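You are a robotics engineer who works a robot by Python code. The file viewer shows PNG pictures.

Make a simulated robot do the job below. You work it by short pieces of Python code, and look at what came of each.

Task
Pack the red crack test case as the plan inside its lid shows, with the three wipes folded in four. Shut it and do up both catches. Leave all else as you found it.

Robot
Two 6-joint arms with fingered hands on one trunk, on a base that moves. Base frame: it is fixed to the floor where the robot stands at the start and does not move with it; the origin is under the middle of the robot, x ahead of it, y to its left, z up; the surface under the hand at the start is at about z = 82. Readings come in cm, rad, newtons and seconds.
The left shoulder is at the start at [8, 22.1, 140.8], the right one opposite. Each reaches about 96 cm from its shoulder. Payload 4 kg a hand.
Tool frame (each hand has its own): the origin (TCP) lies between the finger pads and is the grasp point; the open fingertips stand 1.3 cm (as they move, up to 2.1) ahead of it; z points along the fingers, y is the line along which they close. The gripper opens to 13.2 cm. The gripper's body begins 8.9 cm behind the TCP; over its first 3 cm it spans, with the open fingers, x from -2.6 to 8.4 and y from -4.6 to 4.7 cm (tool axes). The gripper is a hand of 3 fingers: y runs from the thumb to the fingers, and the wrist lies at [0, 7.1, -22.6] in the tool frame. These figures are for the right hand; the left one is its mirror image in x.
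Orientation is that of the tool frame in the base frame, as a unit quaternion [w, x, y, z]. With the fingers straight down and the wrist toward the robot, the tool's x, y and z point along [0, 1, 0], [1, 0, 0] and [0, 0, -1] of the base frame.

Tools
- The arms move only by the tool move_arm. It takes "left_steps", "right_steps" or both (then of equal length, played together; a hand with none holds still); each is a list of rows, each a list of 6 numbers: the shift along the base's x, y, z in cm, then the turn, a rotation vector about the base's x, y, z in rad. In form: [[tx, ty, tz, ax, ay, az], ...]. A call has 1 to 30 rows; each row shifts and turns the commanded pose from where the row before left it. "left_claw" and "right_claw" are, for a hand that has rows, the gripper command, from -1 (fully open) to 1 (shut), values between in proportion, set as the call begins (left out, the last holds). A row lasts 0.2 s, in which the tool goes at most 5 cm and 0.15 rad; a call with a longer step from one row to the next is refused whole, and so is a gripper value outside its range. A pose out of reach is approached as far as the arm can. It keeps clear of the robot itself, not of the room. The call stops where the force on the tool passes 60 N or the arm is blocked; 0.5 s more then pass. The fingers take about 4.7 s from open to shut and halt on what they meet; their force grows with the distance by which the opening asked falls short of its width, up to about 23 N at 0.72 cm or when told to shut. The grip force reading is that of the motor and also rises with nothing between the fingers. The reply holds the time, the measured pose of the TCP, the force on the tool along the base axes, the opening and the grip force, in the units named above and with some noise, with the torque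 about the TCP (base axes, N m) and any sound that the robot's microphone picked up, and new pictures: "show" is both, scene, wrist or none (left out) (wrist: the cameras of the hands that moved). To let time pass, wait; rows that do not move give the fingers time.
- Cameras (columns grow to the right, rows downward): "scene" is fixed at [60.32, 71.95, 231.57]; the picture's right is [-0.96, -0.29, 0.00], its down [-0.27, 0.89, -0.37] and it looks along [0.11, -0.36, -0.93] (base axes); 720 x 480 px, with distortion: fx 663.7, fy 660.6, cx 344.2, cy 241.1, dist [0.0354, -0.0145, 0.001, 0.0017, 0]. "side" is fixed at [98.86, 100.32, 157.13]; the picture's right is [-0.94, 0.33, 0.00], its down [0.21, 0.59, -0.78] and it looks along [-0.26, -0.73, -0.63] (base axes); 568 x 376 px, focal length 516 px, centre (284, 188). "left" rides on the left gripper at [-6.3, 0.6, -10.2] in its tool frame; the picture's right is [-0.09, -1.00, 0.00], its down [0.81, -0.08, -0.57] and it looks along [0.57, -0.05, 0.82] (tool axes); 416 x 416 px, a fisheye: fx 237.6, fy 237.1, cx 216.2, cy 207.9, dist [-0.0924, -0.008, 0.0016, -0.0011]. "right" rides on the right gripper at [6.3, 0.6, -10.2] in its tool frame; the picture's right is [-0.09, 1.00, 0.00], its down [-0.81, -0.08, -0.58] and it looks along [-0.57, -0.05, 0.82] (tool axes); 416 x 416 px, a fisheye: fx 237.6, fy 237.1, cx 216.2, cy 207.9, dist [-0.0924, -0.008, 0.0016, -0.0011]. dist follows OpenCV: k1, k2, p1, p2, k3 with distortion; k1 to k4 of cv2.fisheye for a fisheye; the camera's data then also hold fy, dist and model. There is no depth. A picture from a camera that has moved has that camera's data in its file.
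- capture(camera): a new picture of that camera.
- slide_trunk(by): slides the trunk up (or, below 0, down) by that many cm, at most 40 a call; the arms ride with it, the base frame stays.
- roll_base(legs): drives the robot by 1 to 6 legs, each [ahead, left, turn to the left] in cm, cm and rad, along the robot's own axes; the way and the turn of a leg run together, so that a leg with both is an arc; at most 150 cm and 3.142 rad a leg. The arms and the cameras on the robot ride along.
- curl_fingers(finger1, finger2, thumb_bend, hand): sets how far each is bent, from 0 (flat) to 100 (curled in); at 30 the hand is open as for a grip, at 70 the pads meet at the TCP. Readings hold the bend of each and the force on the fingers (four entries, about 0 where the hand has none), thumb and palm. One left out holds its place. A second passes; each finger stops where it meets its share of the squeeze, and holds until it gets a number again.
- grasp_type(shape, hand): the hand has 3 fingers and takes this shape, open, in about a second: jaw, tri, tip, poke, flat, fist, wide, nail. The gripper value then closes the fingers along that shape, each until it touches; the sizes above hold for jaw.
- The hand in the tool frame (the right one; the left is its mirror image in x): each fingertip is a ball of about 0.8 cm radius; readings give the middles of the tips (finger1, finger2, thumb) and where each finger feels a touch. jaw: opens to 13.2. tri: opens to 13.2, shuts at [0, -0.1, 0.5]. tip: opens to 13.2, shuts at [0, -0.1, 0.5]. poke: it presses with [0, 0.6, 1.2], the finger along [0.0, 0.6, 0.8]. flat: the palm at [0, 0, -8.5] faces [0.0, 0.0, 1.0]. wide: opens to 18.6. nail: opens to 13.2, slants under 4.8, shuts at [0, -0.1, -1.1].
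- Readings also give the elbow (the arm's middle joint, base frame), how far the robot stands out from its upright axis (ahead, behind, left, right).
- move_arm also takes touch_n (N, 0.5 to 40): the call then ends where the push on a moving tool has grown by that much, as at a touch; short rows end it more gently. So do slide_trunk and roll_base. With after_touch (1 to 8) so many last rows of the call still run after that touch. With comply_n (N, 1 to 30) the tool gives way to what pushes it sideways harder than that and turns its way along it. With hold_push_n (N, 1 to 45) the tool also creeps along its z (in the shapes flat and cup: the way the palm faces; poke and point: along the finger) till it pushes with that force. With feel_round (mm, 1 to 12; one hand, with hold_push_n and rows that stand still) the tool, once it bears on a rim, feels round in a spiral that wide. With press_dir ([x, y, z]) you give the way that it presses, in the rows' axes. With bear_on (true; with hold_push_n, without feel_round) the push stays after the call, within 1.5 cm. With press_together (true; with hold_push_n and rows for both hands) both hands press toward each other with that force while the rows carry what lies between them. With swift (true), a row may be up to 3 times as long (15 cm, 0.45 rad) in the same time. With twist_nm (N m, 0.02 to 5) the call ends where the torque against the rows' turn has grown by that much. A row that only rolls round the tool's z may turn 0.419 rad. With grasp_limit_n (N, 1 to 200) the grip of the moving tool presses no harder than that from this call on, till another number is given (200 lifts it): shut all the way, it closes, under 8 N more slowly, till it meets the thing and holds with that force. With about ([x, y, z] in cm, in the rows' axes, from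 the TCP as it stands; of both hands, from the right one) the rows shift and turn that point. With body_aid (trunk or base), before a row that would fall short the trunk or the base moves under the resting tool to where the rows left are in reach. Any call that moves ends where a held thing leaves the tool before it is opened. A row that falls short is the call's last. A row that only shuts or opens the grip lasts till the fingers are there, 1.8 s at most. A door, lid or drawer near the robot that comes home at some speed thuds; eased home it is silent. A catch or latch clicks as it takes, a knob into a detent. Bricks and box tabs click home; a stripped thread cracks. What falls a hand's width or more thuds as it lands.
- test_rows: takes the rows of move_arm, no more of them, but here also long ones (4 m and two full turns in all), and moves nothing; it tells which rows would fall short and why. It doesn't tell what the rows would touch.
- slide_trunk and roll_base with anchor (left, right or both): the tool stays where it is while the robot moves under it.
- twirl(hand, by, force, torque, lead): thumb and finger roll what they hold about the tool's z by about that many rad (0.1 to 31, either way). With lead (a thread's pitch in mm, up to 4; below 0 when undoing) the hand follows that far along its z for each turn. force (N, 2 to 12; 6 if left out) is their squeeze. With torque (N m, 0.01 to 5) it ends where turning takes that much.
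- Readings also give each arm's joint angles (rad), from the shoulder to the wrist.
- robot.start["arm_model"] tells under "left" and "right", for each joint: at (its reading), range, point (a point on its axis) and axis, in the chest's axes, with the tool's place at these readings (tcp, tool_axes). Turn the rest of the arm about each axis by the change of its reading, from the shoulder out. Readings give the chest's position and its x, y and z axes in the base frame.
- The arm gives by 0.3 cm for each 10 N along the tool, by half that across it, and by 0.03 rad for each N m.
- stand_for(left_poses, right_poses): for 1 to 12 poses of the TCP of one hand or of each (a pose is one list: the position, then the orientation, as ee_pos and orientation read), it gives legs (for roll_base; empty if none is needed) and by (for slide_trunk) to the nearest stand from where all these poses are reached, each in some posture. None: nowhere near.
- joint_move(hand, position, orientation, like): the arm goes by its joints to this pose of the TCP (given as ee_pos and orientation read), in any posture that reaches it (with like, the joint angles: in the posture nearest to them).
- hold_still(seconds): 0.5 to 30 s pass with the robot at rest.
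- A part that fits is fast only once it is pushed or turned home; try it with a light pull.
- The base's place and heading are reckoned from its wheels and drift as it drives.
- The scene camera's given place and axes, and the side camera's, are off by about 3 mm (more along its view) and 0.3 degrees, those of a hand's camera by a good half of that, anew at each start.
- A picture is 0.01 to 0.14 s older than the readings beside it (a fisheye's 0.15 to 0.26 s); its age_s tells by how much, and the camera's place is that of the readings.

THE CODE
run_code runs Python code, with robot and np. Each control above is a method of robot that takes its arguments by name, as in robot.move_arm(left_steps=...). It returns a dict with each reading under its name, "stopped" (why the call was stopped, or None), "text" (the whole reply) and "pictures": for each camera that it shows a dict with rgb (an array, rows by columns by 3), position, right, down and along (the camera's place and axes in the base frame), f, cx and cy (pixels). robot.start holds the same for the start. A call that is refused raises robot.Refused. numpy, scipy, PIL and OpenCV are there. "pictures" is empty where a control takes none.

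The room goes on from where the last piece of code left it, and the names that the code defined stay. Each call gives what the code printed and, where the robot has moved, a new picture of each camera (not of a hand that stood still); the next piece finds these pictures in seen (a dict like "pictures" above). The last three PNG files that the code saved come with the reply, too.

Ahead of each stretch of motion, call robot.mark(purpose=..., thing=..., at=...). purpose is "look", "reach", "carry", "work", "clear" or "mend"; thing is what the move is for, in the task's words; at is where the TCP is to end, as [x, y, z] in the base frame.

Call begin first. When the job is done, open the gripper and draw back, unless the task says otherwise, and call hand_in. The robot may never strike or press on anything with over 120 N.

Request:
begin()

```text
The code runs in /workdir/runs/start0.
clock: 0.0
left_ee_pos: [72.91, 22.15, 94.74]
left_orientation: [0.175, 0.684, 0.686, 0.175]
left_contact_force: [0.0, 0.0, 0.0]
left_moment: [0.0, 0.0, 0.0]
left_gripper_width: 13.19
left_gripper_force: 0.2
left_shape: jaw
left_bend: [30.0, 30.0, 30.0]
left_finger forces: [0.0, 0.0, 0.0, 0.0, 0.1, 0.1]
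left_fingertips: [[-1.23, 7.38, 0.49], [1.09, 7.35, 0.5], [-0.01, -7.52, 0.37]]
left_joint angles: [0.0, 0.651, 0.0, 1.175, 0.0, -2.019, 0.002]
left_elbow: [33.8, 22.1, 113.2]
right_ee_pos: [65.96, -1.63, 94.5]
right_orientation: [-0.002, 0.708, 0.706, -0.002]
right_contact_force: [0.0, 0.0, 0.0]
right_moment: [0.0, 0.0, 0.0]
right_gripper_width: 13.19
right_gripper_force: 0.1
right_shape: jaw
right_bend: [30.0, 30.0, 30.0]
right_finger forces: [0.0, 0.0, 0.0, 0.1, 0.0, 0.0]
right_fingertips: [[1.21, 7.34, 0.49], [-1.22, 7.43, 0.49], [-0.02, -7.48, 0.43]]
right_joint angles: [-0.305, 1.232, 0.0, 0.014, 0.208, -1.915, 0.309]
right_elbow: [42.9, -11.1, 131.9]
trunk travel left (down, up): [-66.0, 18.0]
robot x, y, heading: [-0.58, -0.2, -0.002]
stands out: [81.0, 29.0, 29.0, 31.0]
chest position: [0.56, 0.09, 140.74]
chest axes: [[1.0, 0.0, -0.0039], [0.0, 1.0, -0.0006], [0.0039, 0.0006, 1.0]]
at 0 s; pictures: scene, right, left, side
```

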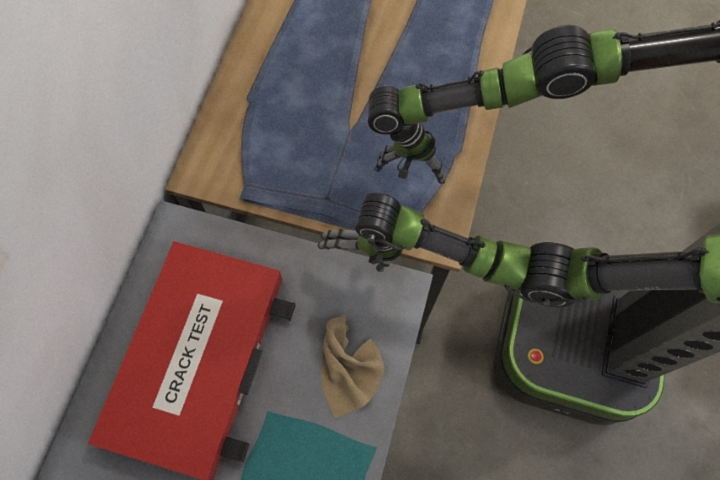

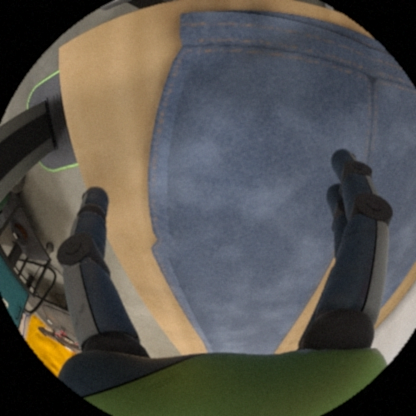

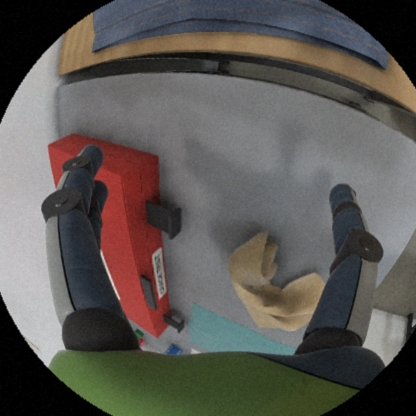

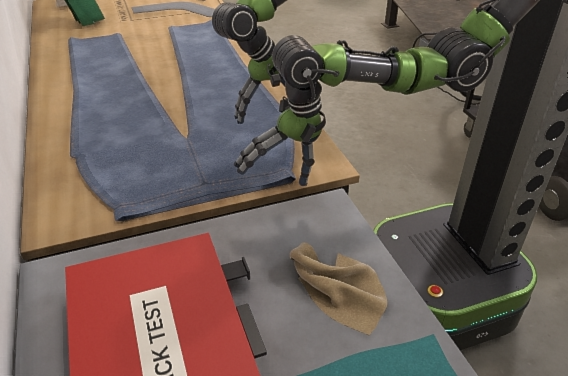

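```python
import cv2, json
from PIL import Image
print(robot.start.keys())
for k,p in robot.start['pictures'].items():
    print(k,{a:(b if a!='rgb' else b.shape) for a,b in p.items()})
print(robot.start['arm_model'])
def save(p,name,s=2,crop=None):
    im=p['rgb'] if isinstance(p,dict) else p
    if crop: im=im[crop[1]:crop[3],crop[0]:crop[2]]
    im=cv2.resize(im,None,fx=s,fy=s,interpolation=cv2.INTER_CUBIC)
    Image.fromarray(im).save(name)
P=robot.start['pictures']
save(P['scene'],'a.png',2); save(P['side'],'b.png',2); save(P['left'],'c.png',3)
print([m for m in dir(robot) if not m.startswith('_')])
```

```text
dict_keys(['stopped', 'text', 'clock', 'left_ee_pos', 'left_orientation', 'left_contact_force', 'left_moment', 'left_gripper_width', 'left_gripper_force', 'left_shape', 'left_bend', 'left_finger forces', 'left_fingertips', 'left_joint angles', 'left_elbow', 'right_ee_pos', 'right_orientation', 'right_contact_force', 'right_moment', 'right_gripper_width', 'right_gripper_force', 'right_shape', 'right_bend', 'right_finger forces', 'right_fingertips', 'right_joint angles', 'right_elbow', 'trunk travel left (down, up)', 'robot x, y, heading', 'stands out', 'chest position', 'chest axes', 'pictures', 'arm_model'])
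scene {'position': array([ 60.32,  71.95, 231.57]), 'right': array([-0.9577, -0.2878,  0.    ]), 'down': array([-0.267 ,  0.8887, -0.3727]), 'along': array([ 0.1073, -0.357 , -0.9279]), 'f': 663.7, 'cx': 344.2, 'cy': 241.1, 'fy': 660.6, 'dist': array([ 0.0354, -0.0145,  0.001 ,  0.0017,  0.    ]), 'model': 'radial', 'age_s': 0.106, 'rgb': (480, 720, 3)}
right {'position': array([ 66.63,   4.73, 104.83]), 'right': array([ 0.9956, -0.0936, -0.0056]), 'down': array([-0.0732, -0.8134,  0.5769]), 'along': array([-0.0585, -0.574 , -0.8167]), 'f': 237.6, 'cx': 216.2, 'cy': 207.9, 'fy': 237.1, 'dist': array([-0.0924, -0.008 ,  0.0016, -0.0011]), 'model': 'fisheye', 'age_s': 0.187, 'rgb': (416, 416, 3)}
left {'position': array([ 68.56,  15.92, 104.  ]), 'right': array([-0.8735, -0.0945, -0.4774]), 'down': array([-0.3432,  0.815 ,  0.4667]), 'along': array([ 0.3451,  0.5716, -0.7445]), 'f': 237.6, 'cx': 216.2, 'cy': 207.9, 'fy': 237.1, 'dist': array([-0.0924, -0.008 ,  0.0016, -0.0011]), 'model': 'fisheye', 'age_s': 0.239, 'rgb': (416, 416, 3)}
side {'position': array([ 98.86, 100.32, 157.13]), 'right': array([-0.9423,  0.3348,  0.    ]), 'down': array([ 0.2099,  0.5907, -0.7791]), 'along': array([-0.2609, -0.7342, -0.6268]), 'f': 516.5, 'cx': 284.0, 'cy': 188.0, 'age_s': 0.117, 'rgb': (376, 568, 3)}
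{'left': {'at': [0.0, 0.65153, 0.0, 1.17513, 0.00017, -2.01952, 0.00105], 'range': [[-1.8675, 1.8675], [-1.15192, 2.16421], [0.0, 0.0], [0.03491, 2.56563], [-2.86234, 2.86234], [-2.00713, 2.00713], [-3.00197, 3.00197]], 'point': [[7.4, 21.99, 10.42], [7.44, 21.99, 0.06], [14.3, 22.0, -8.86], [33.31, 22.01, -27.36], [44.86, 22.01, -28.21], [67.34, 22.01, -22.24], [66.02, 22.02, -29.12]], 'axis': [[-0.0039, -0.0006, 1.0], [0.0001, -1.0, -0.0006], [0.0, 0.0, 0.0], [0.0001, -1.0, -0.0006], [-0.9665, 0.0001, -0.2568], [0.0001, -1.0, -0.0005], [0.188, -0.0005, 0.9822]], 'slides': [False, False, False, False, False, False, False], 'tcp': [72.16, 22.03, -45.39], 'tool_axes': [[-0.0011, 1.0, 0.0007], [0.8732, 0.0006, 0.4874], [0.4873, 0.0011, -0.8732]]}, 'right': {'at': [-0.30526, 1.2315, 0.0, 0.01379, 0.20769, -1.91428, 0.30823], 'range': [[-1.8675, 1.8675], [-1.15192, 2.16421], [0.0, 0.0], [0.03491, 2.56563], [-2.86234, 2.86234], [-2.00713, 2.00713], [-3.00197, 3.00197]], 'point': [[7.4, -22.18, 10.39], [7.44, -22.17, 0.03], [17.58, -18.98, -3.67], [42.41, -11.16, -8.73], [51.17, -8.4, -15.79], [72.22, -1.77, -23.13], [67.73, -1.76, -28.51]], 'axis': [[0.0039, 0.0006, -1.0], [0.3006, -0.9538, 0.0006], [0.0, 0.0, 0.0], [0.3006, -0.9538, 0.0006], [0.9049, 0.285, -0.316], [0.232, -0.9529, -0.1951], [-0.6406, 0.0013, -0.7679]], 'slides': [False, False, False, False, False, False, False], 'tcp': [65.21, -1.75, -45.71], 'tool_axes': [[0.001, 1.0, 0.0009], [1.0, -0.001, 0.0028], [0.0028, 0.0008, -1.0]]}}
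['Refused', 'start']
at 0 s; pictures: a.png, b.png, c.png
```

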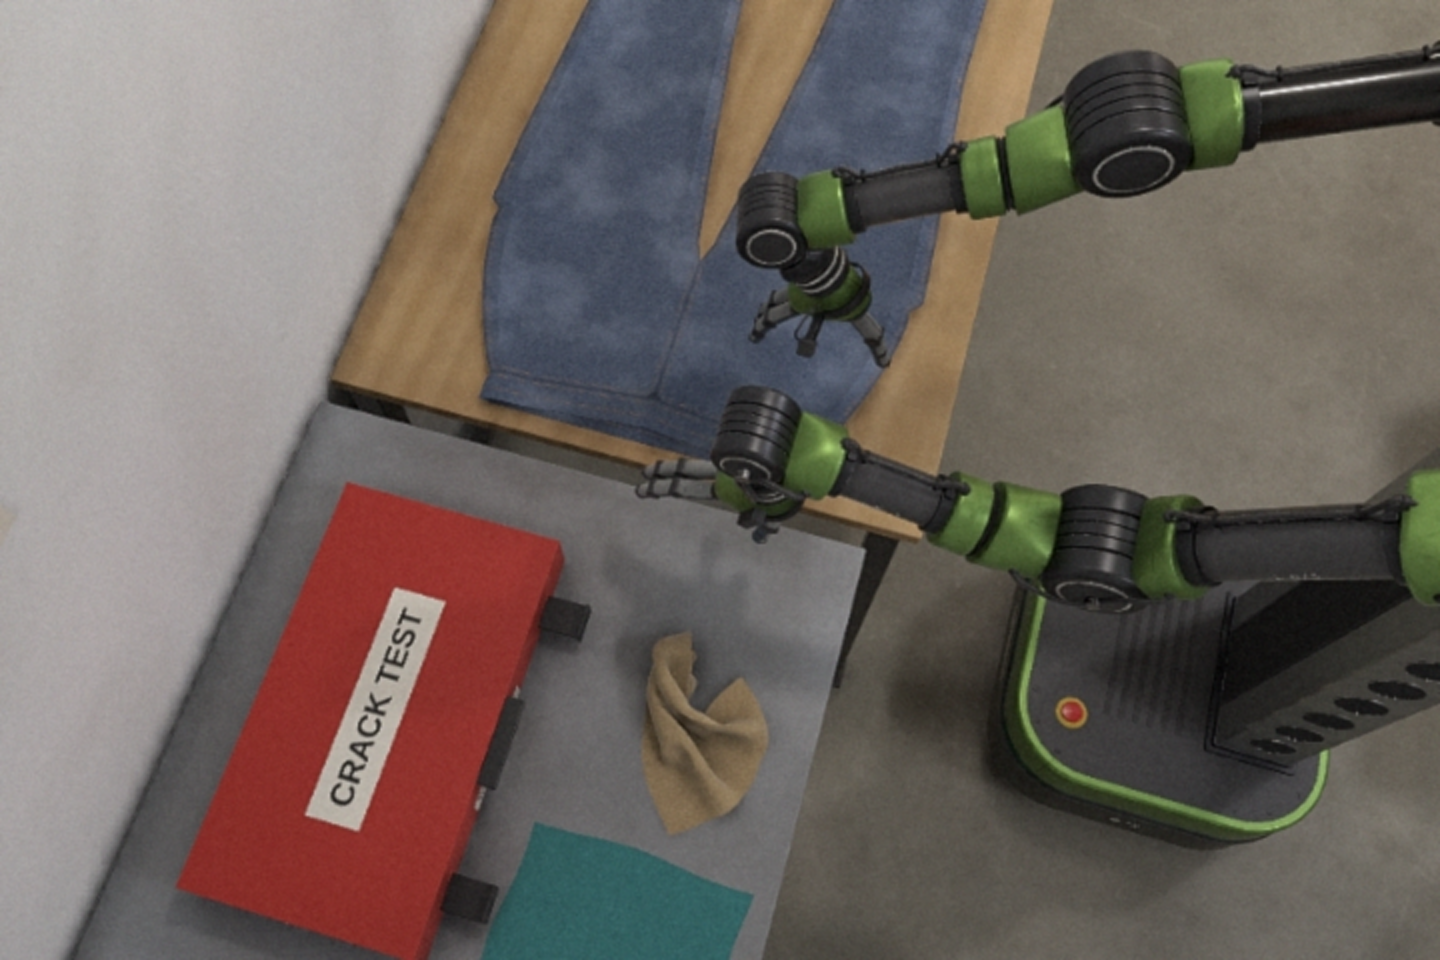

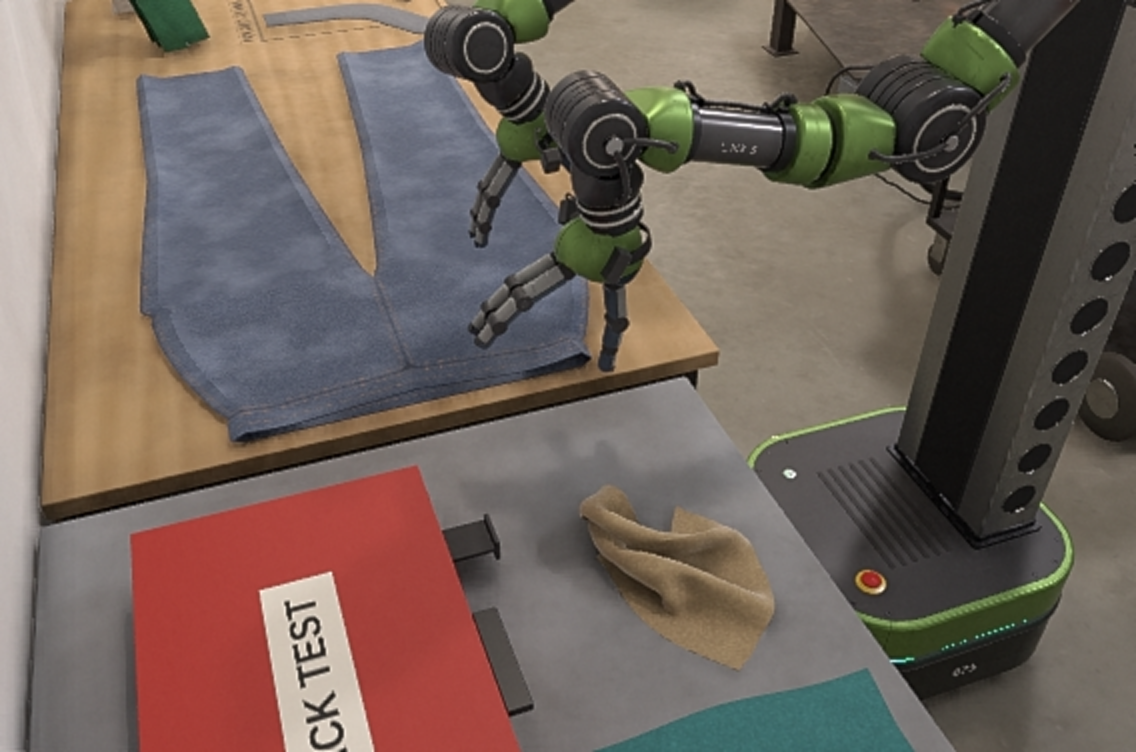

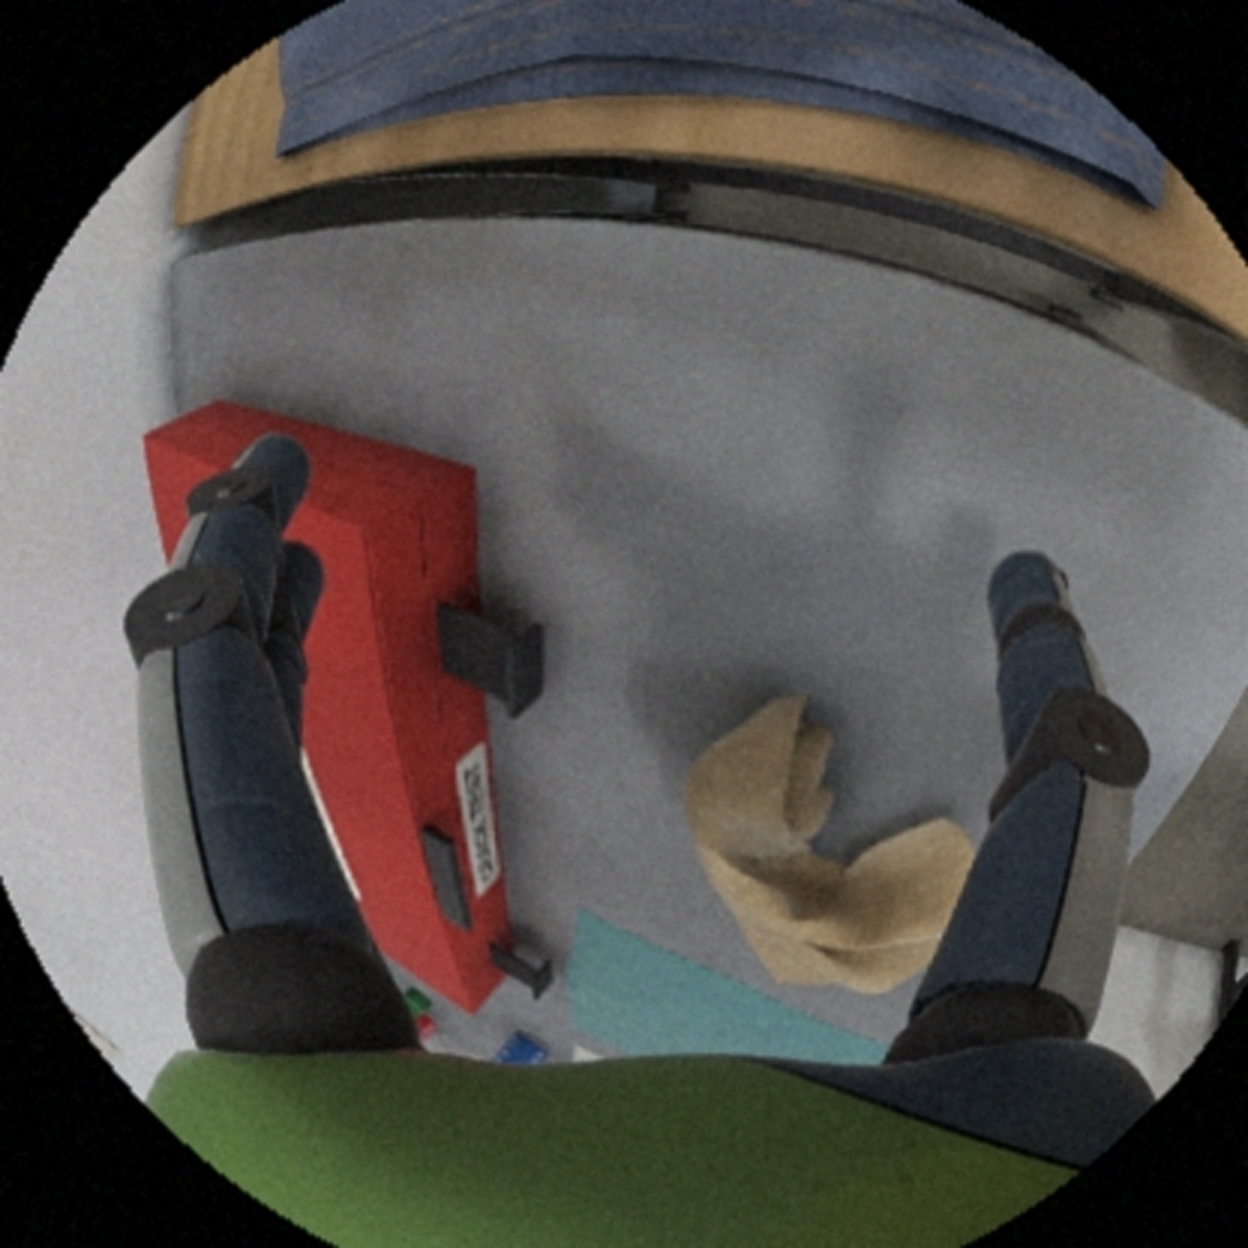

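```python
src = r'''
import numpy as np, cv2
from PIL import Image
from scipy.spatial.transform import Rotation as Rot
def save(p,name,s=2,crop=None):
    im=p['rgb'] if isinstance(p,dict) else p
    if crop: im=im[crop[1]:crop[3],crop[0]:crop[2]]
    im=cv2.resize(im,None,fx=s,fy=s,interpolation=cv2.INTER_CUBIC)
    Image.fromarray(im).save(name)
def Kof(p): return np.array([[p['f'],0,p['cx']],[0,p.get('fy',p['f']),p['cy']],[0,0,1.]])
def Rc(p): return np.array([p['right'],p['down'],p['along']]).T
def ray(p,u,v):
    K=Kof(p); pt=np.array([[[u,v]]],float)
    if p.get('model')=='fisheye':
        xd=np.array([(u-K[0,2])/K[0,0],(v-K[1,2])/K[1,1]]); td=np.linalg.norm(xd); k=p['dist']; t=td
        for i in range(30):
            f=t*(1+k[0]*t**2+k[1]*t**4+k[2]*t**6+k[3]*t**8)-td
            t-=f/(1+3*k[0]*t**2+5*k[1]*t**4+7*k[2]*t**6+9*k[3]*t**8)
        d=np.array([*(np.sin(t)*xd/max(td,1e-9)),np.cos(t)])
    else:
        n=cv2.undistortPoints(pt,K,np.array(p.get('dist',np.zeros(5)),float))[0,0]; d=np.array([n[0],n[1],1.])
    d=Rc(p)@d
    return np.array(p['position'],float),d/np.linalg.norm(d)
def onz(p,u,v,z):
    o,d=ray(p,u,v); return o+d*(z-o[2])/d[2]
def onplane(p,u,v,p0,n):
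    o,d=ray(p,u,v); return o+d*((np.array(p0)-o)@n)/(d@n)
def tri(*obs):
    A=np.zeros((3,3));b=np.zeros(3);rs=[]
    for p,u,v in obs:
        o,d=ray(p,u,v); M=np.eye(3)-np.outer(d,d); A+=M;b+=M@o; rs.append((o,M))
    x=np.linalg.solve(A,b)
    return x.round(2),[round(float(np.linalg.norm(M@(x-o))),2) for o,M in rs]
def proj(p,X):
    X=np.asarray(X,float); sh=X.shape[:-1]; c=(X.reshape(-1,3)-p['position'])@Rc(p); K=Kof(p)
    if p.get('model')=='fisheye':
        r=np.hypot(c[:,0],c[:,1]); t=np.arctan2(r,c[:,2]); k=p['dist']
        td=t*(1+k[0]*t**2+k[1]*t**4+k[2]*t**6+k[3]*t**8); td=np.where(t>1.45,9,td); s=td/np.maximum(r,1e-9)
        x,y=c[:,0]*s,c[:,1]*s
    else:
        x,y=c[:,0]/c[:,2],c[:,1]/c[:,2]; k=p.get('dist',np.zeros(5)); r2=x*x+y*y
        f=1+k[0]*r2+k[1]*r2*r2+k[4]*r2**3
        x,y=x*f+2*k[2]*x*y+k[3]*(r2+2*x*x), y*f+k[2]*(r2+2*y*y)+2*k[3]*x*y
    return np.stack([K[0,0]*x+K[0,2],K[1,1]*y+K[1,2]],-1).reshape(*sh,2)
def ortho(p,z,xr,yr,s=12,grid=5,name=None):
    # top view: up = +x, left = +y
    xs=np.arange(xr[1],xr[0],-1/s); ys=np.arange(yr[1],yr[0],-1/s)
    Y,X=np.meshgrid(ys,xs); uv=proj(p,np.stack([X,Y,np.full_like(X,z)],-1)).astype(np.float32)
    im=cv2.remap(p['rgb'],uv[...,0],uv[...,1],cv2.INTER_CUBIC).copy()
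    if grid:
        ov=im.copy()
        for x in np.arange(np.ceil(xr[0]/grid)*grid,xr[1],grid):
            r=int(round((xr[1]-x)*s)); cv2.line(ov,(0,r),(im.shape[1],r),(255,255,0),1)
        for y in np.arange(np.ceil(yr[0]/grid)*grid,yr[1],grid):
            c=int(round((yr[1]-y)*s)); cv2.line(ov,(c,0),(c,im.shape[0]),(255,255,0),1)
        im=cv2.addWeighted(im,.75,ov,.25,0)
        for x in np.arange(np.ceil(xr[0]/grid)*grid,xr[1],grid):
            r=int(round((xr[1]-x)*s)); cv2.putText(im,'%g'%x,(2,r-2),0,.45,(255,255,0),1)
        for y in np.arange(np.ceil(yr[0]/grid)*grid,yr[1],grid):
            c=int(round((yr[1]-y)*s)); cv2.putText(im,'%g'%y,(c+2,12),0,.45,(255,255,0),1)
    if name: Image.fromarray(im).save(name)
    return im
def q2R(q): return Rot.from_quat([q[1],q[2],q[3],q[0]]).as_matrix()
def R2q(R):
    q=Rot.from_matrix(R).as_quat(); return [float(q[3]),float(q[0]),float(q[1]),float(q[2])]
'''
open('h.py','w').write(src); exec(src)
np.set_printoptions(precision=2,suppress=True,linewidth=150)
S,D,L=P['scene'],P['side'],P['left']
h=lambda a,b,s=2:((a+.5)/s-.5,(b+.5)/s-.5)
print('table corner near',tri((S,*h(865,549)),(D,*h(686,377))))
print('table corner far',tri((S,*h(325,400)),(D,*h(40,525))))
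print('wood corner',tri((S,*h(921,535)),(D,*h(718,350))))
print('lid corner far',tri((S,*h(347,483)),(D,*h(131,535)),(L,*h(144,437,3))))
print('lid corner near',tri((S,*h(559,541)),(D,*h(417,465)),(L,*h(360,525,3))))
print('teal',tri((S,*h(753,896)),(D,*h(866,669))))
print('tan',tri((S,*h(671,834)),(D,*h(738,670))))
print('label',tri((S,*h(395,587)),(D,*h(260,590))),tri((S,*h(445,601)),(D,*h(332,572))))
```

```text
table corner near (array([54.92, 16.7 , 81.94]), [0.25, 0.25])
table corner far (array([124.41,  16.63,  81.73]), [0.1, 0.1])
wood corner (array([48.94, 12.93, 81.65]), [0.25, 0.25])
lid corner far (array([114.56,  28.48,  88.71]), [0.2, 0.15, 0.22])
lid corner near (array([88.65, 28.24, 88.78]), [0.29, 0.13, 0.25])
teal (array([57.12, 58.6 , 82.18]), [0.13, 0.13])
tan (array([67.43, 54.92, 82.02]), [0.14, 0.14])
label (array([104.52,  38.79,  89.16]), [0.16, 0.16]) (array([98.56, 38.73, 89.06]), [0.21, 0.21])
at 0 s; pictures: none, as the robot has not moved
```

```python
ortho(S,82,(45,130),(10,95),s=12,name='a.png')
ortho(S,89,(75,125),(20,85),s=16,name='b.png')
save(L,'c.png',8,(110,190,230,370))
print(onz(S,*h(178,887),88.8),onz(S,*h(415,959),88.8))
print(tri((S,*h(590,606)),(D,*h(490,516))),tri((S,*h(580,638)),(D,*h(500,555))))
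print(tri((S,*h(524,701)),(D,*h(495,608))),tri((S,*h(497,790)),(D,*h(533,704))))
print(tri((S,*h(508,698)),(D,*h(473,612))))
print(onz(L,*h(520,1048,3),83),onz(L,*h(418,1000,3),84),onz(L,*h(427,1025,3),84),onz(L,*h(580,1050,3),82),onz(L,*h(580,907,3),82),onz(L,*h(570,1020,3),82),onz(L,*h(473,468,3),82))
```

```text
[114.17  75.1   88.8 ] [88.35 74.72 88.8 ]
(array([83.37, 33.82, 85.74]), [0.27, 0.27]) (array([83.52, 37.34, 84.08]), [0.28, 0.28])
(array([86.46, 46.83, 88.76]), [0.17, 0.17]) (array([86.18, 56.55, 88.66]), [0.01, 0.01])
(array([88.26, 47.02, 89.17]), [0.05, 0.05])
[88.8  98.53 83.  ] [105.15 104.01  84.  ] [106.36 116.1   84.  ] [81.09 88.79 82.  ] [81.47 57.34 82.  ] [82.28 80.71 82.  ] [88.25 28.23 82.  ]
at 0 s; pictures: a.png, b.png, c.png
```

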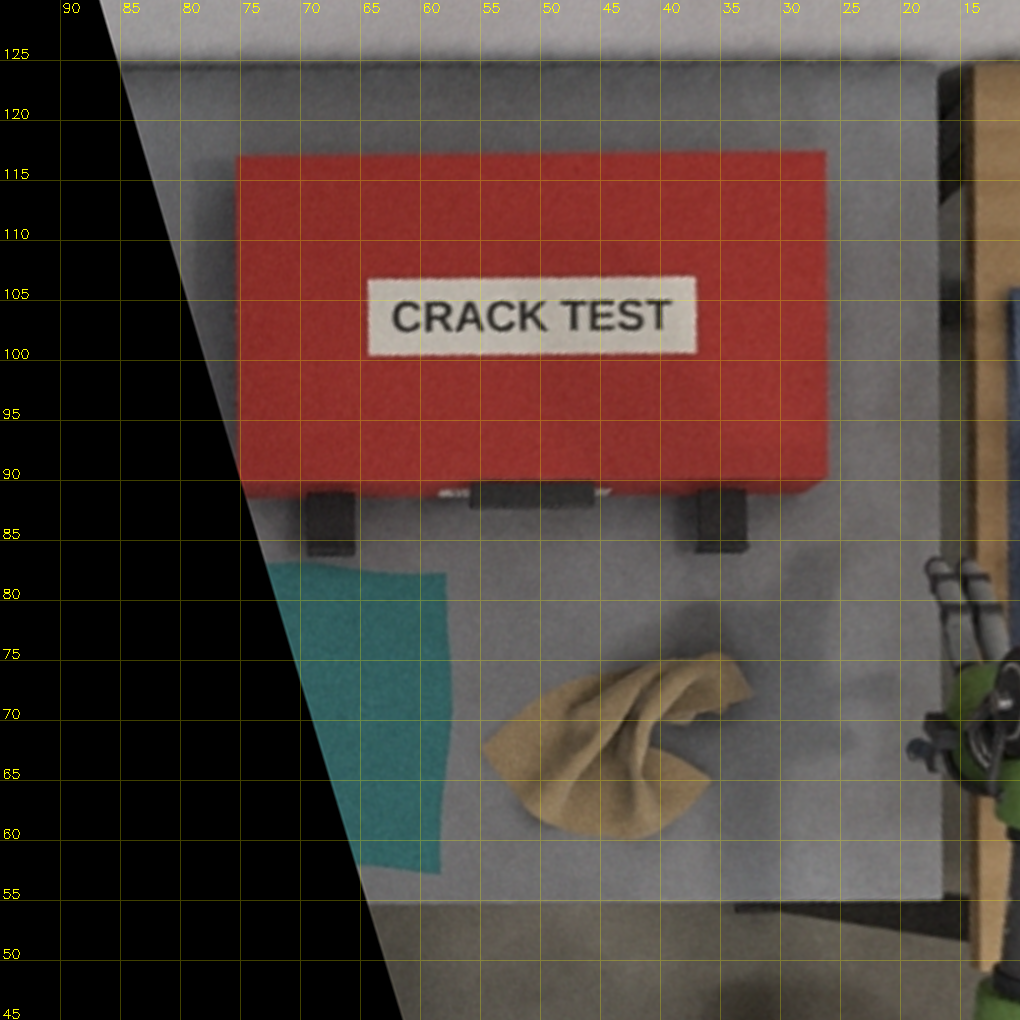

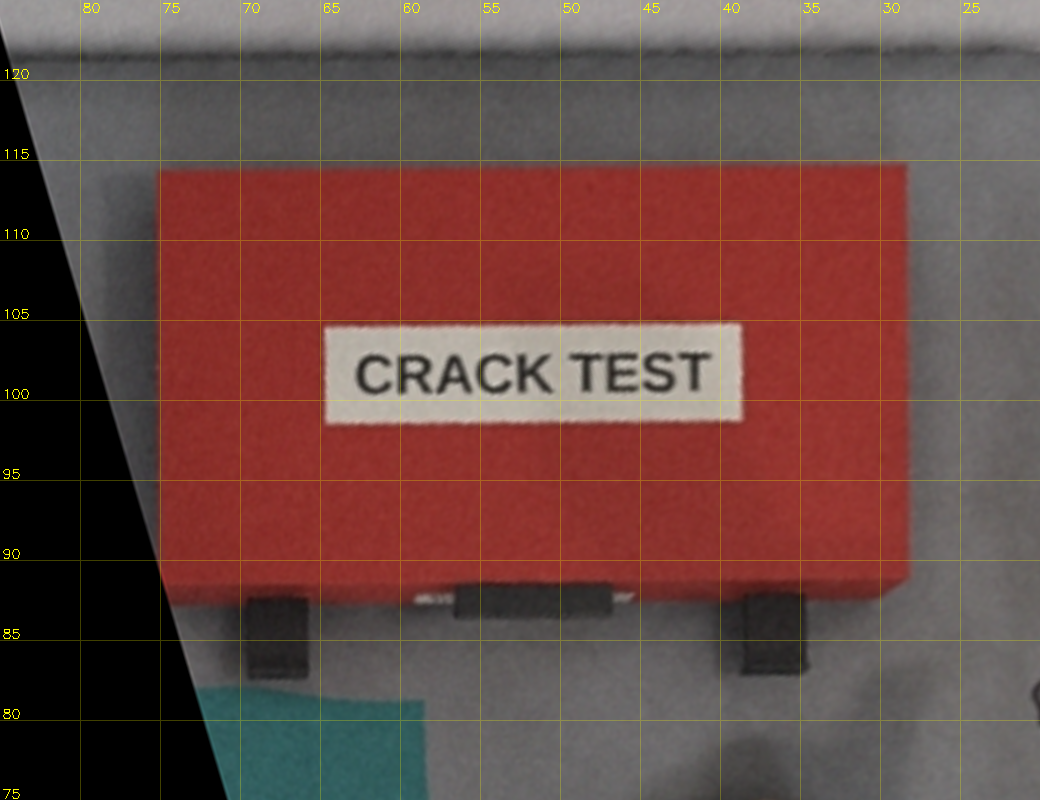

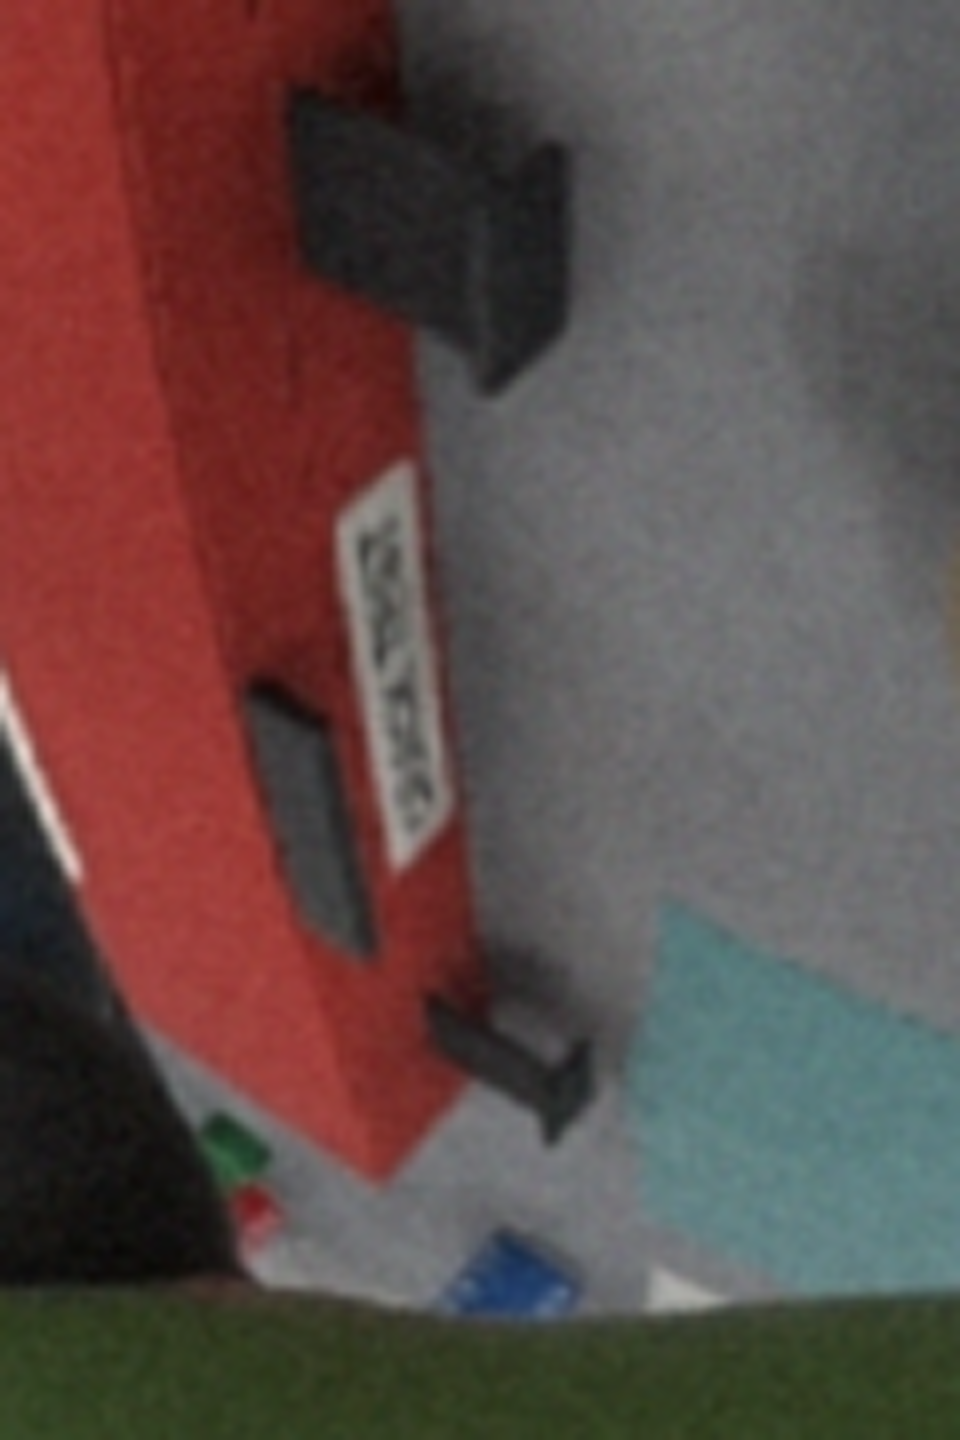

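```python
src2 = r'''
from scipy.optimize import least_squares
AM=robot.start['arm_model']
JI=[0,1,3,4,5,6]
def rv(a,t):
    a=np.array(a,float); a/=np.linalg.norm(a); K=np.array([[0,-a[2],a[1]],[a[2],0,-a[0]],[-a[1],a[0],0]])
    return np.eye(3)+np.sin(t)*K+(1-np.cos(t))*K@K
def fk(hand,q,full=False):
    m=AM[hand]; R=np.eye(3); t=np.zeros(3); pts=[]
    for j in JI:
        p=np.array(m['point'][j]); pts.append(R@p+t)
        Rj=rv(m['axis'][j],q[j]-m['at'][j]); t=t+R@(p-Rj@p); R=R@Rj
    P=R@np.array(m['tcp'])+t; RR=R@np.array(m['tool_axes']).T
    return (P,RR,pts) if full else (P,RR)
def ik(hand,P,R,chest,q0,CA=np.eye(3)):
    m=AM[hand]; lo=np.array([m['range'][j][0] for j in JI]); hi=np.array([m['range'][j][1] for j in JI])
    Pc=CA.T@(np.array(P)-chest); Rc_=CA.T@R
    def ex(x):
        q=np.zeros(7); q[JI]=x; return q
    def f(x):
        p,r=fk(hand,ex(x)); return np.r_[p-Pc,20*Rot.from_matrix(r@Rc_.T).as_rotvec()]
    s=least_squares(f,np.clip(np.array(q0)[JI],lo+1e-3,hi-1e-3),bounds=(lo,hi),max_nfev=60)
    return ex(s.x),float(np.linalg.norm(s.fun)),float(np.min(np.minimum(s.x-lo,hi-s.x)))
R0=np.array([[0,1,0],[1,0,0],[0,0,-1.]]).T
def Rz(a): return rv([0,0,1],np.radians(a))
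def Ry(a): return rv([0,1,0],np.radians(a))
def Rx(a): return rv([1,0,0],np.radians(a))
def Ryz(y,z):
    z=np.array(z,float); z/=np.linalg.norm(z); y=np.array(y,float); y-=z*(y@z); y/=np.linalg.norm(y)
    return np.array([np.cross(y,z),y,z]).T
'''
open('k.py','w').write(src2); exec(src2)
st=robot.start
for hd in ('left','right'):
    p,r=fk(hd,st[hd+'_joint angles']); CA=np.array(st['chest axes']).T
    print(CA@p+st['chest position'],st[hd+'_ee_pos'])
ortho(S,0,(-50,70),(-40,100),s=6,grid=10,name='a.png')
ortho(L,0,(-80,70),(0,250),s=4,grid=20,name='b.png')
print(tri((S,*h(1072,712)),(D,*h(872,581))))
for u,v in [(1000,690),(1010,740),(1020,600),(1240,845),(1330,770)]: print(onz(S,*h(u,v),25))
```

```text
[72.53 22.11 95.02] [72.91, 22.15, 94.74]
[65.61 -1.7  94.82] [65.96, -1.63, 94.5]
(array([15.84, 12.96, 26.09]), [0.38, 0.38])
[27.25 12.18 25.  ]
[24.19 19.48 25.  ]
[27.16 -3.28 25.  ]
[-11.66  24.96  25.  ]
[-23.15   9.77  25.  ]
at 0 s; pictures: a.png, b.png
```

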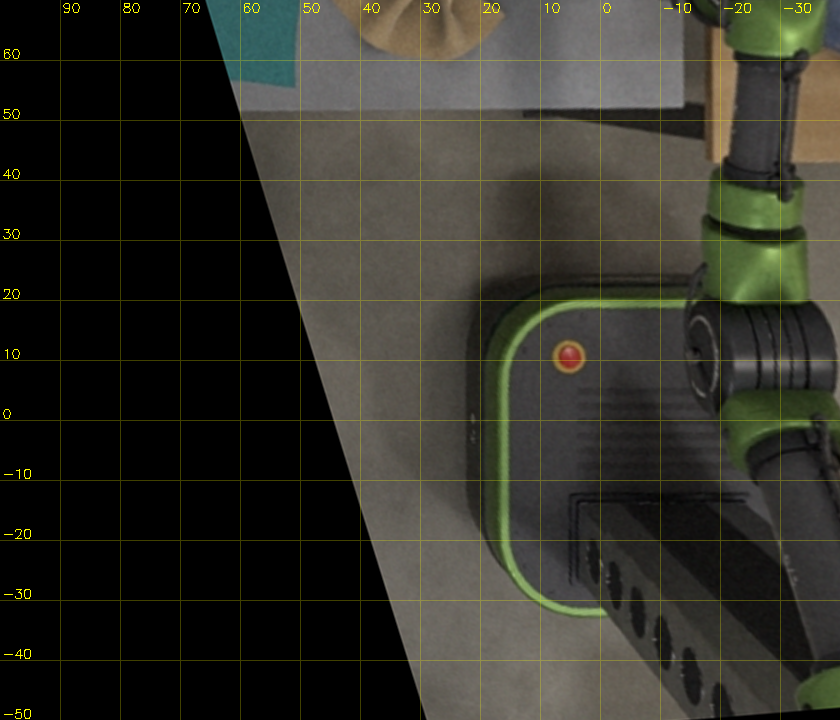

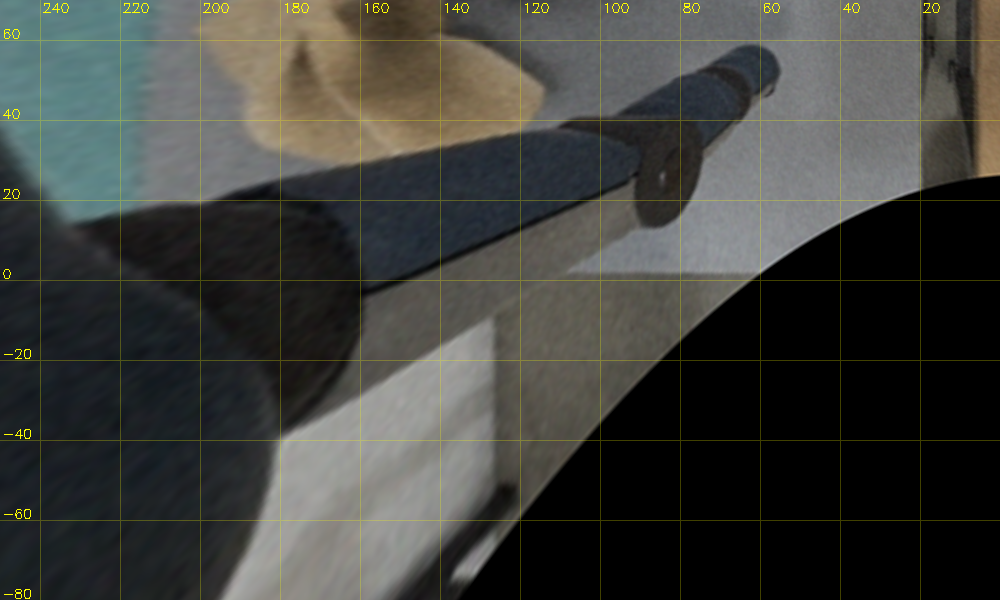

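```python
seeds=[np.array([0,.6,0,1.2,a,b,c]) for a,b,c in [(0,-1.5,0),(0.7,-1.5,1.5),(-0.7,-1.5,-1.5),(0.7,-1.5,-1.5),(-0.7,-1.5,1.5),(2.4,1.2,0),(-2.4,1.2,0)]]
def best(hd,P,R,chest,sd=seeds[:5]):
    out=[]
    for s in sd:
        q,e,m=ik(hd,P,R,chest,s)
        if e<0.15: return q,m
    return None,None
import time; t=time.time()
for cz in (158,140,122):
  print('chest z',cz)
  for dx in (35,50,65,80,88):
    row=[]
    for yaw in (0,30,60,90,120,150,180,-150,-120,-90,-60,-30):
        q,m=best('left',[dx,15,83],Rz(yaw)@R0,np.array([0,0,cz]),seeds[:3])
        row.append('  -  ' if q is None else '%5.2f'%m)
    print(dx,' '.join(row))
print(time.time()-t)
```

```text
chest z 158
35  0.09  0.20  0.40  0.69  0.87  0.51  0.46  0.86  0.71  0.41  0.20  0.10
50   -    0.40  0.51  0.74  1.05  0.59  0.22  1.05  0.85  0.59  0.44   -  
65   -     -     -     -     -     -     -     -     -     -     -     -  
80   -     -     -     -     -     -     -     -     -     -     -     -  
88   -     -     -     -     -     -     -     -     -     -     -     -  
chest z 140
35   -     -     -    0.29  0.45  0.27  0.24  0.45  0.31   -     -     -  
50   -     -    0.00  0.30  0.62  0.32  0.08  0.69  0.42  0.11   -     -  
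65   -     -    0.25  0.46  0.74  0.40  0.03  0.68  0.61  0.35  0.20   -  
80   -     -     -     -     -     -     -     -     -     -     -     -  
88   -     -     -     -     -     -     -     -     -     -     -     -  
chest z 122
35   -     -     -     -    0.04   -     -    0.04   -     -     -     -  
50   -     -     -     -    0.18  0.17  0.01  0.26  0.03   -     -     -  
65   -     -     -    0.09  0.34  0.24   -    0.45  0.23   -     -     -  
80   -     -     -     -    0.53  0.37   -    0.59  0.18   -     -     -  
88   -     -     -     -     -     -     -     -     -     -     -     -  
7.982691526412964
at 0 s; pictures: none, as the robot has not moved
```

```python
H=np.array([114.5,51.7,86.0])
def lidpt(th,r=27.3,n=2.5,y=51.7):
    a=np.radians(th); return np.array([H[0]-r*np.cos(a)+n*np.sin(a),y,H[2]+r*np.sin(a)+n*np.cos(a)])
def Rflip(t,psi=0):
    a=np.radians(t); z=np.array([np.cos(a),0,-np.sin(a)]); y=-np.array([np.sin(a),0,np.cos(a)])
    return rv(y,np.radians(psi))@Ryz(y,z)
rng=np.random.default_rng(0)
def allik(hd,P,R,chest,n=10):
    sols=[]
    for i in range(n):
        s=np.array([0,.6,0,1.2,rng.uniform(-2.6,2.6),rng.uniform(-1.5,1.5),rng.uniform(-2.8,2.8)])
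        q,e,m=ik(hd,P,R,chest,s)
        if e<0.1 and not any(np.abs(q-a).max()<.05 for a in sols): sols.append(q)
    return sols
for by in (52,62,74,85):
  for psi in (-20,0,20):
    ch=np.array([31,by,140.7])
    for q in allik('right',lidpt(0),Rflip(30,psi),ch,6):
        q0=q.copy(); mm=9; em=0; jump=0
        for th in range(0,106,7):
            qn,e,m=ik('right',lidpt(th),Rflip(30+th*50/105,psi),ch,q); jump=max(jump,np.abs(qn-q).max()); q=qn; mm=min(mm,m); em=max(em,e)
        print(by,psi,q0,q,'marg %.2f err %.2f jump %.2f'%(mm,em,jump))
```

```text
52 -20 [-0.49 -0.17  0.    1.55 -2.63 -0.44 -0.34] [-0.19  1.32  0.    0.21  0.17 -0.51 -2.92] marg 0.05 err 3.49 jump 0.84
52 -20 [-0.49 -0.17  0.    1.55  0.51  0.44  2.8 ] [-0.25  1.4   0.    0.03  2.86  0.39  0.64] marg 0.00 err 4.92 jump 0.85
52 0 [-0.71 -0.09  0.    1.49 -2.   -0.78 -1.14] [-0.28  1.34  0.    0.21 -0.36 -0.58 -2.67] marg 0.18 err 4.44 jump 0.51
52 0 [-0.71 -0.09  0.    1.49  1.14  0.78  2.  ] [-0.28  1.34  0.    0.21  2.78  0.58  0.48] marg 0.06 err 4.44 jump 0.51
52 20 [-0.84  0.09  0.    1.27  1.26  1.17  1.71] [-0.36  1.32  0.    0.21  2.38  0.67  0.6 ] marg 0.18 err 6.28 jump 0.57
52 20 [-0.84  0.09  0.    1.27 -1.88 -1.17 -1.43] [-0.36  1.32  0.    0.21 -0.76 -0.67 -2.54] marg 0.18 err 6.28 jump 0.57
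62 -20 [-0.15 -0.25  0.    1.62 -0.29  0.41 -2.68] [-0.06  1.33  0.    0.21 -2.79  0.58 -0.02] marg 0.00 err 2.54 jump 1.06
62 -20 [-0.15 -0.25  0.    1.62  2.85 -0.41  0.46] [-0.05  1.36  0.    0.12  0.46 -0.53  3.  ] marg 0.00 err 3.89 jump 1.06
62 0 [-0.43 -0.23  0.    1.62 -2.24 -0.56 -0.9 ] [-0.16  1.34  0.    0.21 -0.2  -0.6  -2.88] marg 0.05 err 2.83 jump 0.51
62 0 [-0.43 -0.23  0.    1.62  0.91  0.56  2.24] [-0.17  1.36  0.    0.17  2.86  0.59  0.33] marg 0.00 err 2.93 jump 0.89
62 20 [-0.63 -0.1   0.    1.48  1.19  0.98  1.77] [-0.24  1.33  0.    0.21  2.48  0.67  0.45] marg 0.18 err 4.13 jump 0.53
74 -20 [ 0.29 -0.23  0.    1.6  -0.97  0.68 -1.99] [ 0.1   1.33  0.    0.21 -2.61  0.64 -0.25] marg 0.16 err 2.70 jump 0.49
74 -20 [ 0.29 -0.23  0.    1.6   2.17 -0.68  1.15] [ 0.1   1.33  0.    0.21  0.53 -0.64  2.89] marg 0.00 err 2.70 jump 0.47
74 20 [-0.28 -0.24  0.    1.61  0.96  0.67  2.  ] [-0.09  1.33  0.    0.21  2.61  0.64  0.25] marg 0.16 err 2.68 jump 0.49
74 20 [-0.28 -0.24  0.    1.61 -2.18 -0.67 -1.14] [-0.09  1.33  0.    0.21 -0.53 -0.64 -2.89] marg 0.00 err 2.68 jump 0.46
85 -20 [ 0.62 -0.11  0.    1.49  1.95 -0.96  1.37] [ 0.24  1.33  0.    0.21  0.66 -0.67  2.7 ] marg 0.10 err 4.01 jump 0.55
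85 0 [ 0.41 -0.24  0.    1.63 -0.88  0.54 -2.27] [ 0.16  1.36  0.    0.17 -2.86  0.58 -0.33] marg 0.00 err 2.88 jump 0.90
85 0 [ 0.41 -0.24  0.    1.63  2.26 -0.54  0.88] [ 0.15  1.34  0.    0.21  0.19 -0.61  2.9 ] marg 0.04 err 2.75 jump 0.49
85 20 [ 0.13 -0.26  0.    1.62  0.35  0.42  2.62] [0.05 1.33 0.   0.21 2.78 0.58 0.03] marg 0.00 err 2.51 jump 0.97
85 20 [ 0.13 -0.26  0.    1.62 -2.8  -0.42 -0.52] [ 0.04  1.36  0.    0.13 -0.46 -0.54 -3.  ] marg 0.00 err 3.75 jump 0.97
at 0 s; pictures: none, as the robot has not moved
```

```python
src3 = r'''
from scipy.spatial.transform import Slerp
from scipy.interpolate import PchipInterpolator
class G: last=robot.start; pics=[]
def upd(r,quiet=False):
    G.last=r
    if not quiet: show(r)
    return r
def show(r=None,hands=('left','right')):
    r=r or G.last
    print('t',r['clock'],'stopped',r['stopped'],'base',r['robot x, y, heading'],'chest',r['chest position'])
    for hd in hands:
        R=q2R(r[hd+'_orientation'])
        print(' ',hd,r[hd+'_ee_pos'],'y',R[:,1].round(2),'z',R[:,2].round(2),'F',r[hd+'_contact_force'],'w',r[hd+'_gripper_width'],'gf',r[hd+'_gripper_force'],'ff',r[hd+'_finger forces'],'q',np.round(r[hd+'_joint angles'],2))
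    for l in r['text'].split('\n'):
        k=l.split(':')[0]
        if k not in r or any(w in k for w in ('sound','touch','heard')): print('  >',l)
def pose(hd): return np.array(G.last[hd+'_ee_pos'],float),q2R(G.last[hd+'_orientation'])
def claw(w): return float(np.clip(1-2*w/13.2,-1,1))
def torows(Ps,Rs):
    return [[*map(float,Ps[i+1]-Ps[i]),*map(float,Rot.from_matrix(Rs[i+1]@Rs[i].T).as_rotvec())] for i in range(len(Ps)-1)]
def dense(hd,wps,start=None,m=300):
    P,R=start or pose(hd); Ps=[P];Rs=[R]
    for p,r in wps:
        Ps.append(Ps[-1] if p is None else np.array(p,float)); Rs.append(Rs[-1] if r is None else r)
    Ps=np.array(Ps); rr=Rot.from_matrix(np.array(Rs))
    c=np.maximum(np.linalg.norm(np.diff(Ps,axis=0),axis=1)/5,(rr[1:]*rr[:-1].inv()).magnitude()/.15)+1e-3
    return Ps,rr,c
def plan(paths,v=4.0,w=0.135,n=None,starts={},sync=True):
    # paths: {hand:[(P,R),...]} -> rows of equal length, smooth through the waypoints
    D={hd:dense(hd,wp,starts.get(hd)) for hd,wp in paths.items()}
    same=sync and len({len(d[2]) for d in D.values()})==1
    fs={}
    for hd,(Ps,rr,c) in D.items():
        if same: c=np.max([d[2] for d in D.values()],axis=0)
        s=np.r_[0,np.cumsum(c)]; s/=s[-1]
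        fs[hd]=(PchipInterpolator(s,Ps,axis=0) if len(s)>2 else (lambda u,Ps=Ps:Ps[0]+np.outer(u,Ps[1]-Ps[0])),Slerp(s,rr))
    for N in range(n or 1,200):
        e=np.ones(N)
        if N>=4: e[0]=e[-1]=.55
        u=np.r_[0,np.cumsum(e)]; u=np.clip(u/u[-1],0,1)
        out={hd:torows(f(u),g(u).as_matrix()) for hd,(f,g) in fs.items()}
        a=np.array([r for o in out.values() for r in o])
        if np.linalg.norm(a[:,:3],axis=1).max()<=v and np.linalg.norm(a[:,3:],axis=1).max()<=w: break
    return out
def test(rows):
    N=len(next(iter(rows.values())))
    if N>30:
        k=int(np.ceil(N/30)); r2={}
        for hd,rs in rows.items():
            o=[]
            for i in range(0,N,k):
                a=np.array(rs[i:i+k]); R=Rot.identity()
                for x in a: R=Rot.from_rotvec(x[3:])*R
                o.append([*map(float,a[:,:3].sum(0)),*map(float,R.as_rotvec())])
            r2[hd]=o
        rows=r2
    r=robot.test_rows(**{hd+'_steps':rs for hd,rs in rows.items()}); print('TEST',N,'rows:',r['text'] if isinstance(r,dict) else r); return r
def run(rows,quiet=False,**kw):
    N=len(next(iter(rows.values()))); k=int(np.ceil(N/30)); m=int(np.ceil(N/k))
    for i in range(0,N,m):
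        r=robot.move_arm(**{hd+'_steps':rs[i:i+m] for hd,rs in rows.items()},**kw); G.last=r
        if r['stopped']: break
    return upd(r,quiet)
def sim(hd,rows,q=None,start=None,chest=None,verbose=False):
    P,R=start or pose(hd); q=np.array(G.last[hd+'_joint angles'] if q is None else q)
    CA=np.array(G.last['chest axes']).T; ch=np.array(G.last['chest position'] if chest is None else chest)
    mm=9;em=0;jm=0
    for r in rows:
        P=P+np.array(r[:3]); R=Rot.from_rotvec(r[3:]).as_matrix()@R
        qn,e,m=ik(hd,P,R,ch,q,CA); jm=max(jm,np.abs(qn-q).max()); q=qn; mm=min(mm,m); em=max(em,e)
        if verbose: print(P,q,round(e,2),round(m,2))
    print('sim',hd,'end q',q,'marg %.2f err %.2f jump %.2f'%(mm,em,jm)); return q
def cap(c):
    r=robot.capture(camera=c); p=r['pictures'][c] if 'pictures' in r else r; return p
def capavg(c,n=4):
    ps=[cap(c) for i in range(n)]; p=dict(ps[-1]); p['rgb']=np.mean([q['rgb'] for q in ps],0).round().astype(np.uint8)
    for k in ('position','right','down','along'): p[k]=np.mean([q[k] for q in ps],0)
    return p
def Rfwd(t):
    a=np.radians(t); return Ryz([np.sin(a),0,np.cos(a)],[np.cos(a),0,-np.sin(a)])
'''
open('m.py','w').write(src3); exec(src3)
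for sg in (1,-1):
    Pr,_=pose('right'); tgt=np.array([49,-3.3,97])
    wp=[(Pr+(tgt-Pr)*s+np.array([0,-8,3])*np.sin(np.pi*s), Ry(-60*s**.7)@Rz(sg*180*s)@R0) for s in (.25,.5,.75)]+[(tgt,Rflip(30,8))]
    rows=plan({'right':wp,'left':[([52,26,104],Rfwd(30))]})
    print(sg); sim('right',rows['right']); sim('left',rows['left']); test(rows)
```

```text
1
sim right end q [-0.95  0.6   0.    0.03 -2.12 -2.   -0.78] marg 0.00 err 18.91 jump 0.11
sim left end q [ 0.14 -0.12  0.    2.37  0.05 -1.9  -0.11] marg 0.00 err 1.15 jump 0.08
TEST 26 rows: left hand would fall short: row 2, 3, 4, 5, 7, 9 (row 2: joint 5 at its end (1 is at the shoulder); short by 1.1 cm and 0.017 rad; another posture of the arm reaches the last pose; with body_aid the robot looks for a place from which the rows are in reach)
right hand would fall short: row 1, 2, 3, 4, 5, 6, 7, 8, 9, 10, 11, 12, 13, 14, 15, 16, 17, 18, 19, 21, 22, 23, 24, 25, 26 (row 1: joint 3 at its end (1 is at the shoulder); short by 0.7 cm and 0.052 rad; another posture of the arm reaches the last pose; with body_aid the robot looks for a place from which the rows are in reach)
left fingertips at the last pose, as now bent (base frame): [[56.0, 24.6, 110.3], [56.1, 27.0, 110.3], [48.6, 25.9, 97.4]]
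right fingertips at the last pose, as now bent (base frame): [[45.2, -4.7, 90.6], [45.5, -2.3, 90.4], [52.8, -3.5, 103.5]]
-1
sim right end q [-0.26  0.4   0.    0.03  2.86 -2.01 -0.29] marg 0.00 err 24.17 jump 0.58
sim left end q [ 0.14 -0.12  0.    2.37  0.05 -1.9  -0.11] marg 0.00 err 1.15 jump 0.08
TEST 26 rows: left hand would fall short: row 2, 3, 4, 5, 7, 9 (row 2: joint 5 at its end (1 is at the shoulder); short by 1.1 cm and 0.017 rad; another posture of the arm reaches the last pose; with body_aid the robot looks for a place from which the rows are in reach)
right hand would fall short: row 1, 2, 3, 4, 5, 6, 7, 8, 9, 10, 11, 12, 13, 14, 15, 16, 17, 18, 19, 20, 21, 22, 23, 24, 25, 26 (row 1: joint 3 at its end (1 is at the shoulder); short by 0.8 cm and 0.07 rad; another posture of the arm reaches the last pose; with body_aid the robot looks for a place from which the rows are in reach)
left fingertips at the last pose, as now bent (base frame): [[56.0, 24.6, 110.3], [56.1, 27.0, 110.3], [48.6, 25.9, 97.4]]
right fingertips at the last pose, as now bent (base frame): [[45.2, -4.7, 90.6], [45.5, -2.3, 90.4], [52.8, -3.5, 103.4]]
at 0 s; pictures: scene, side
```

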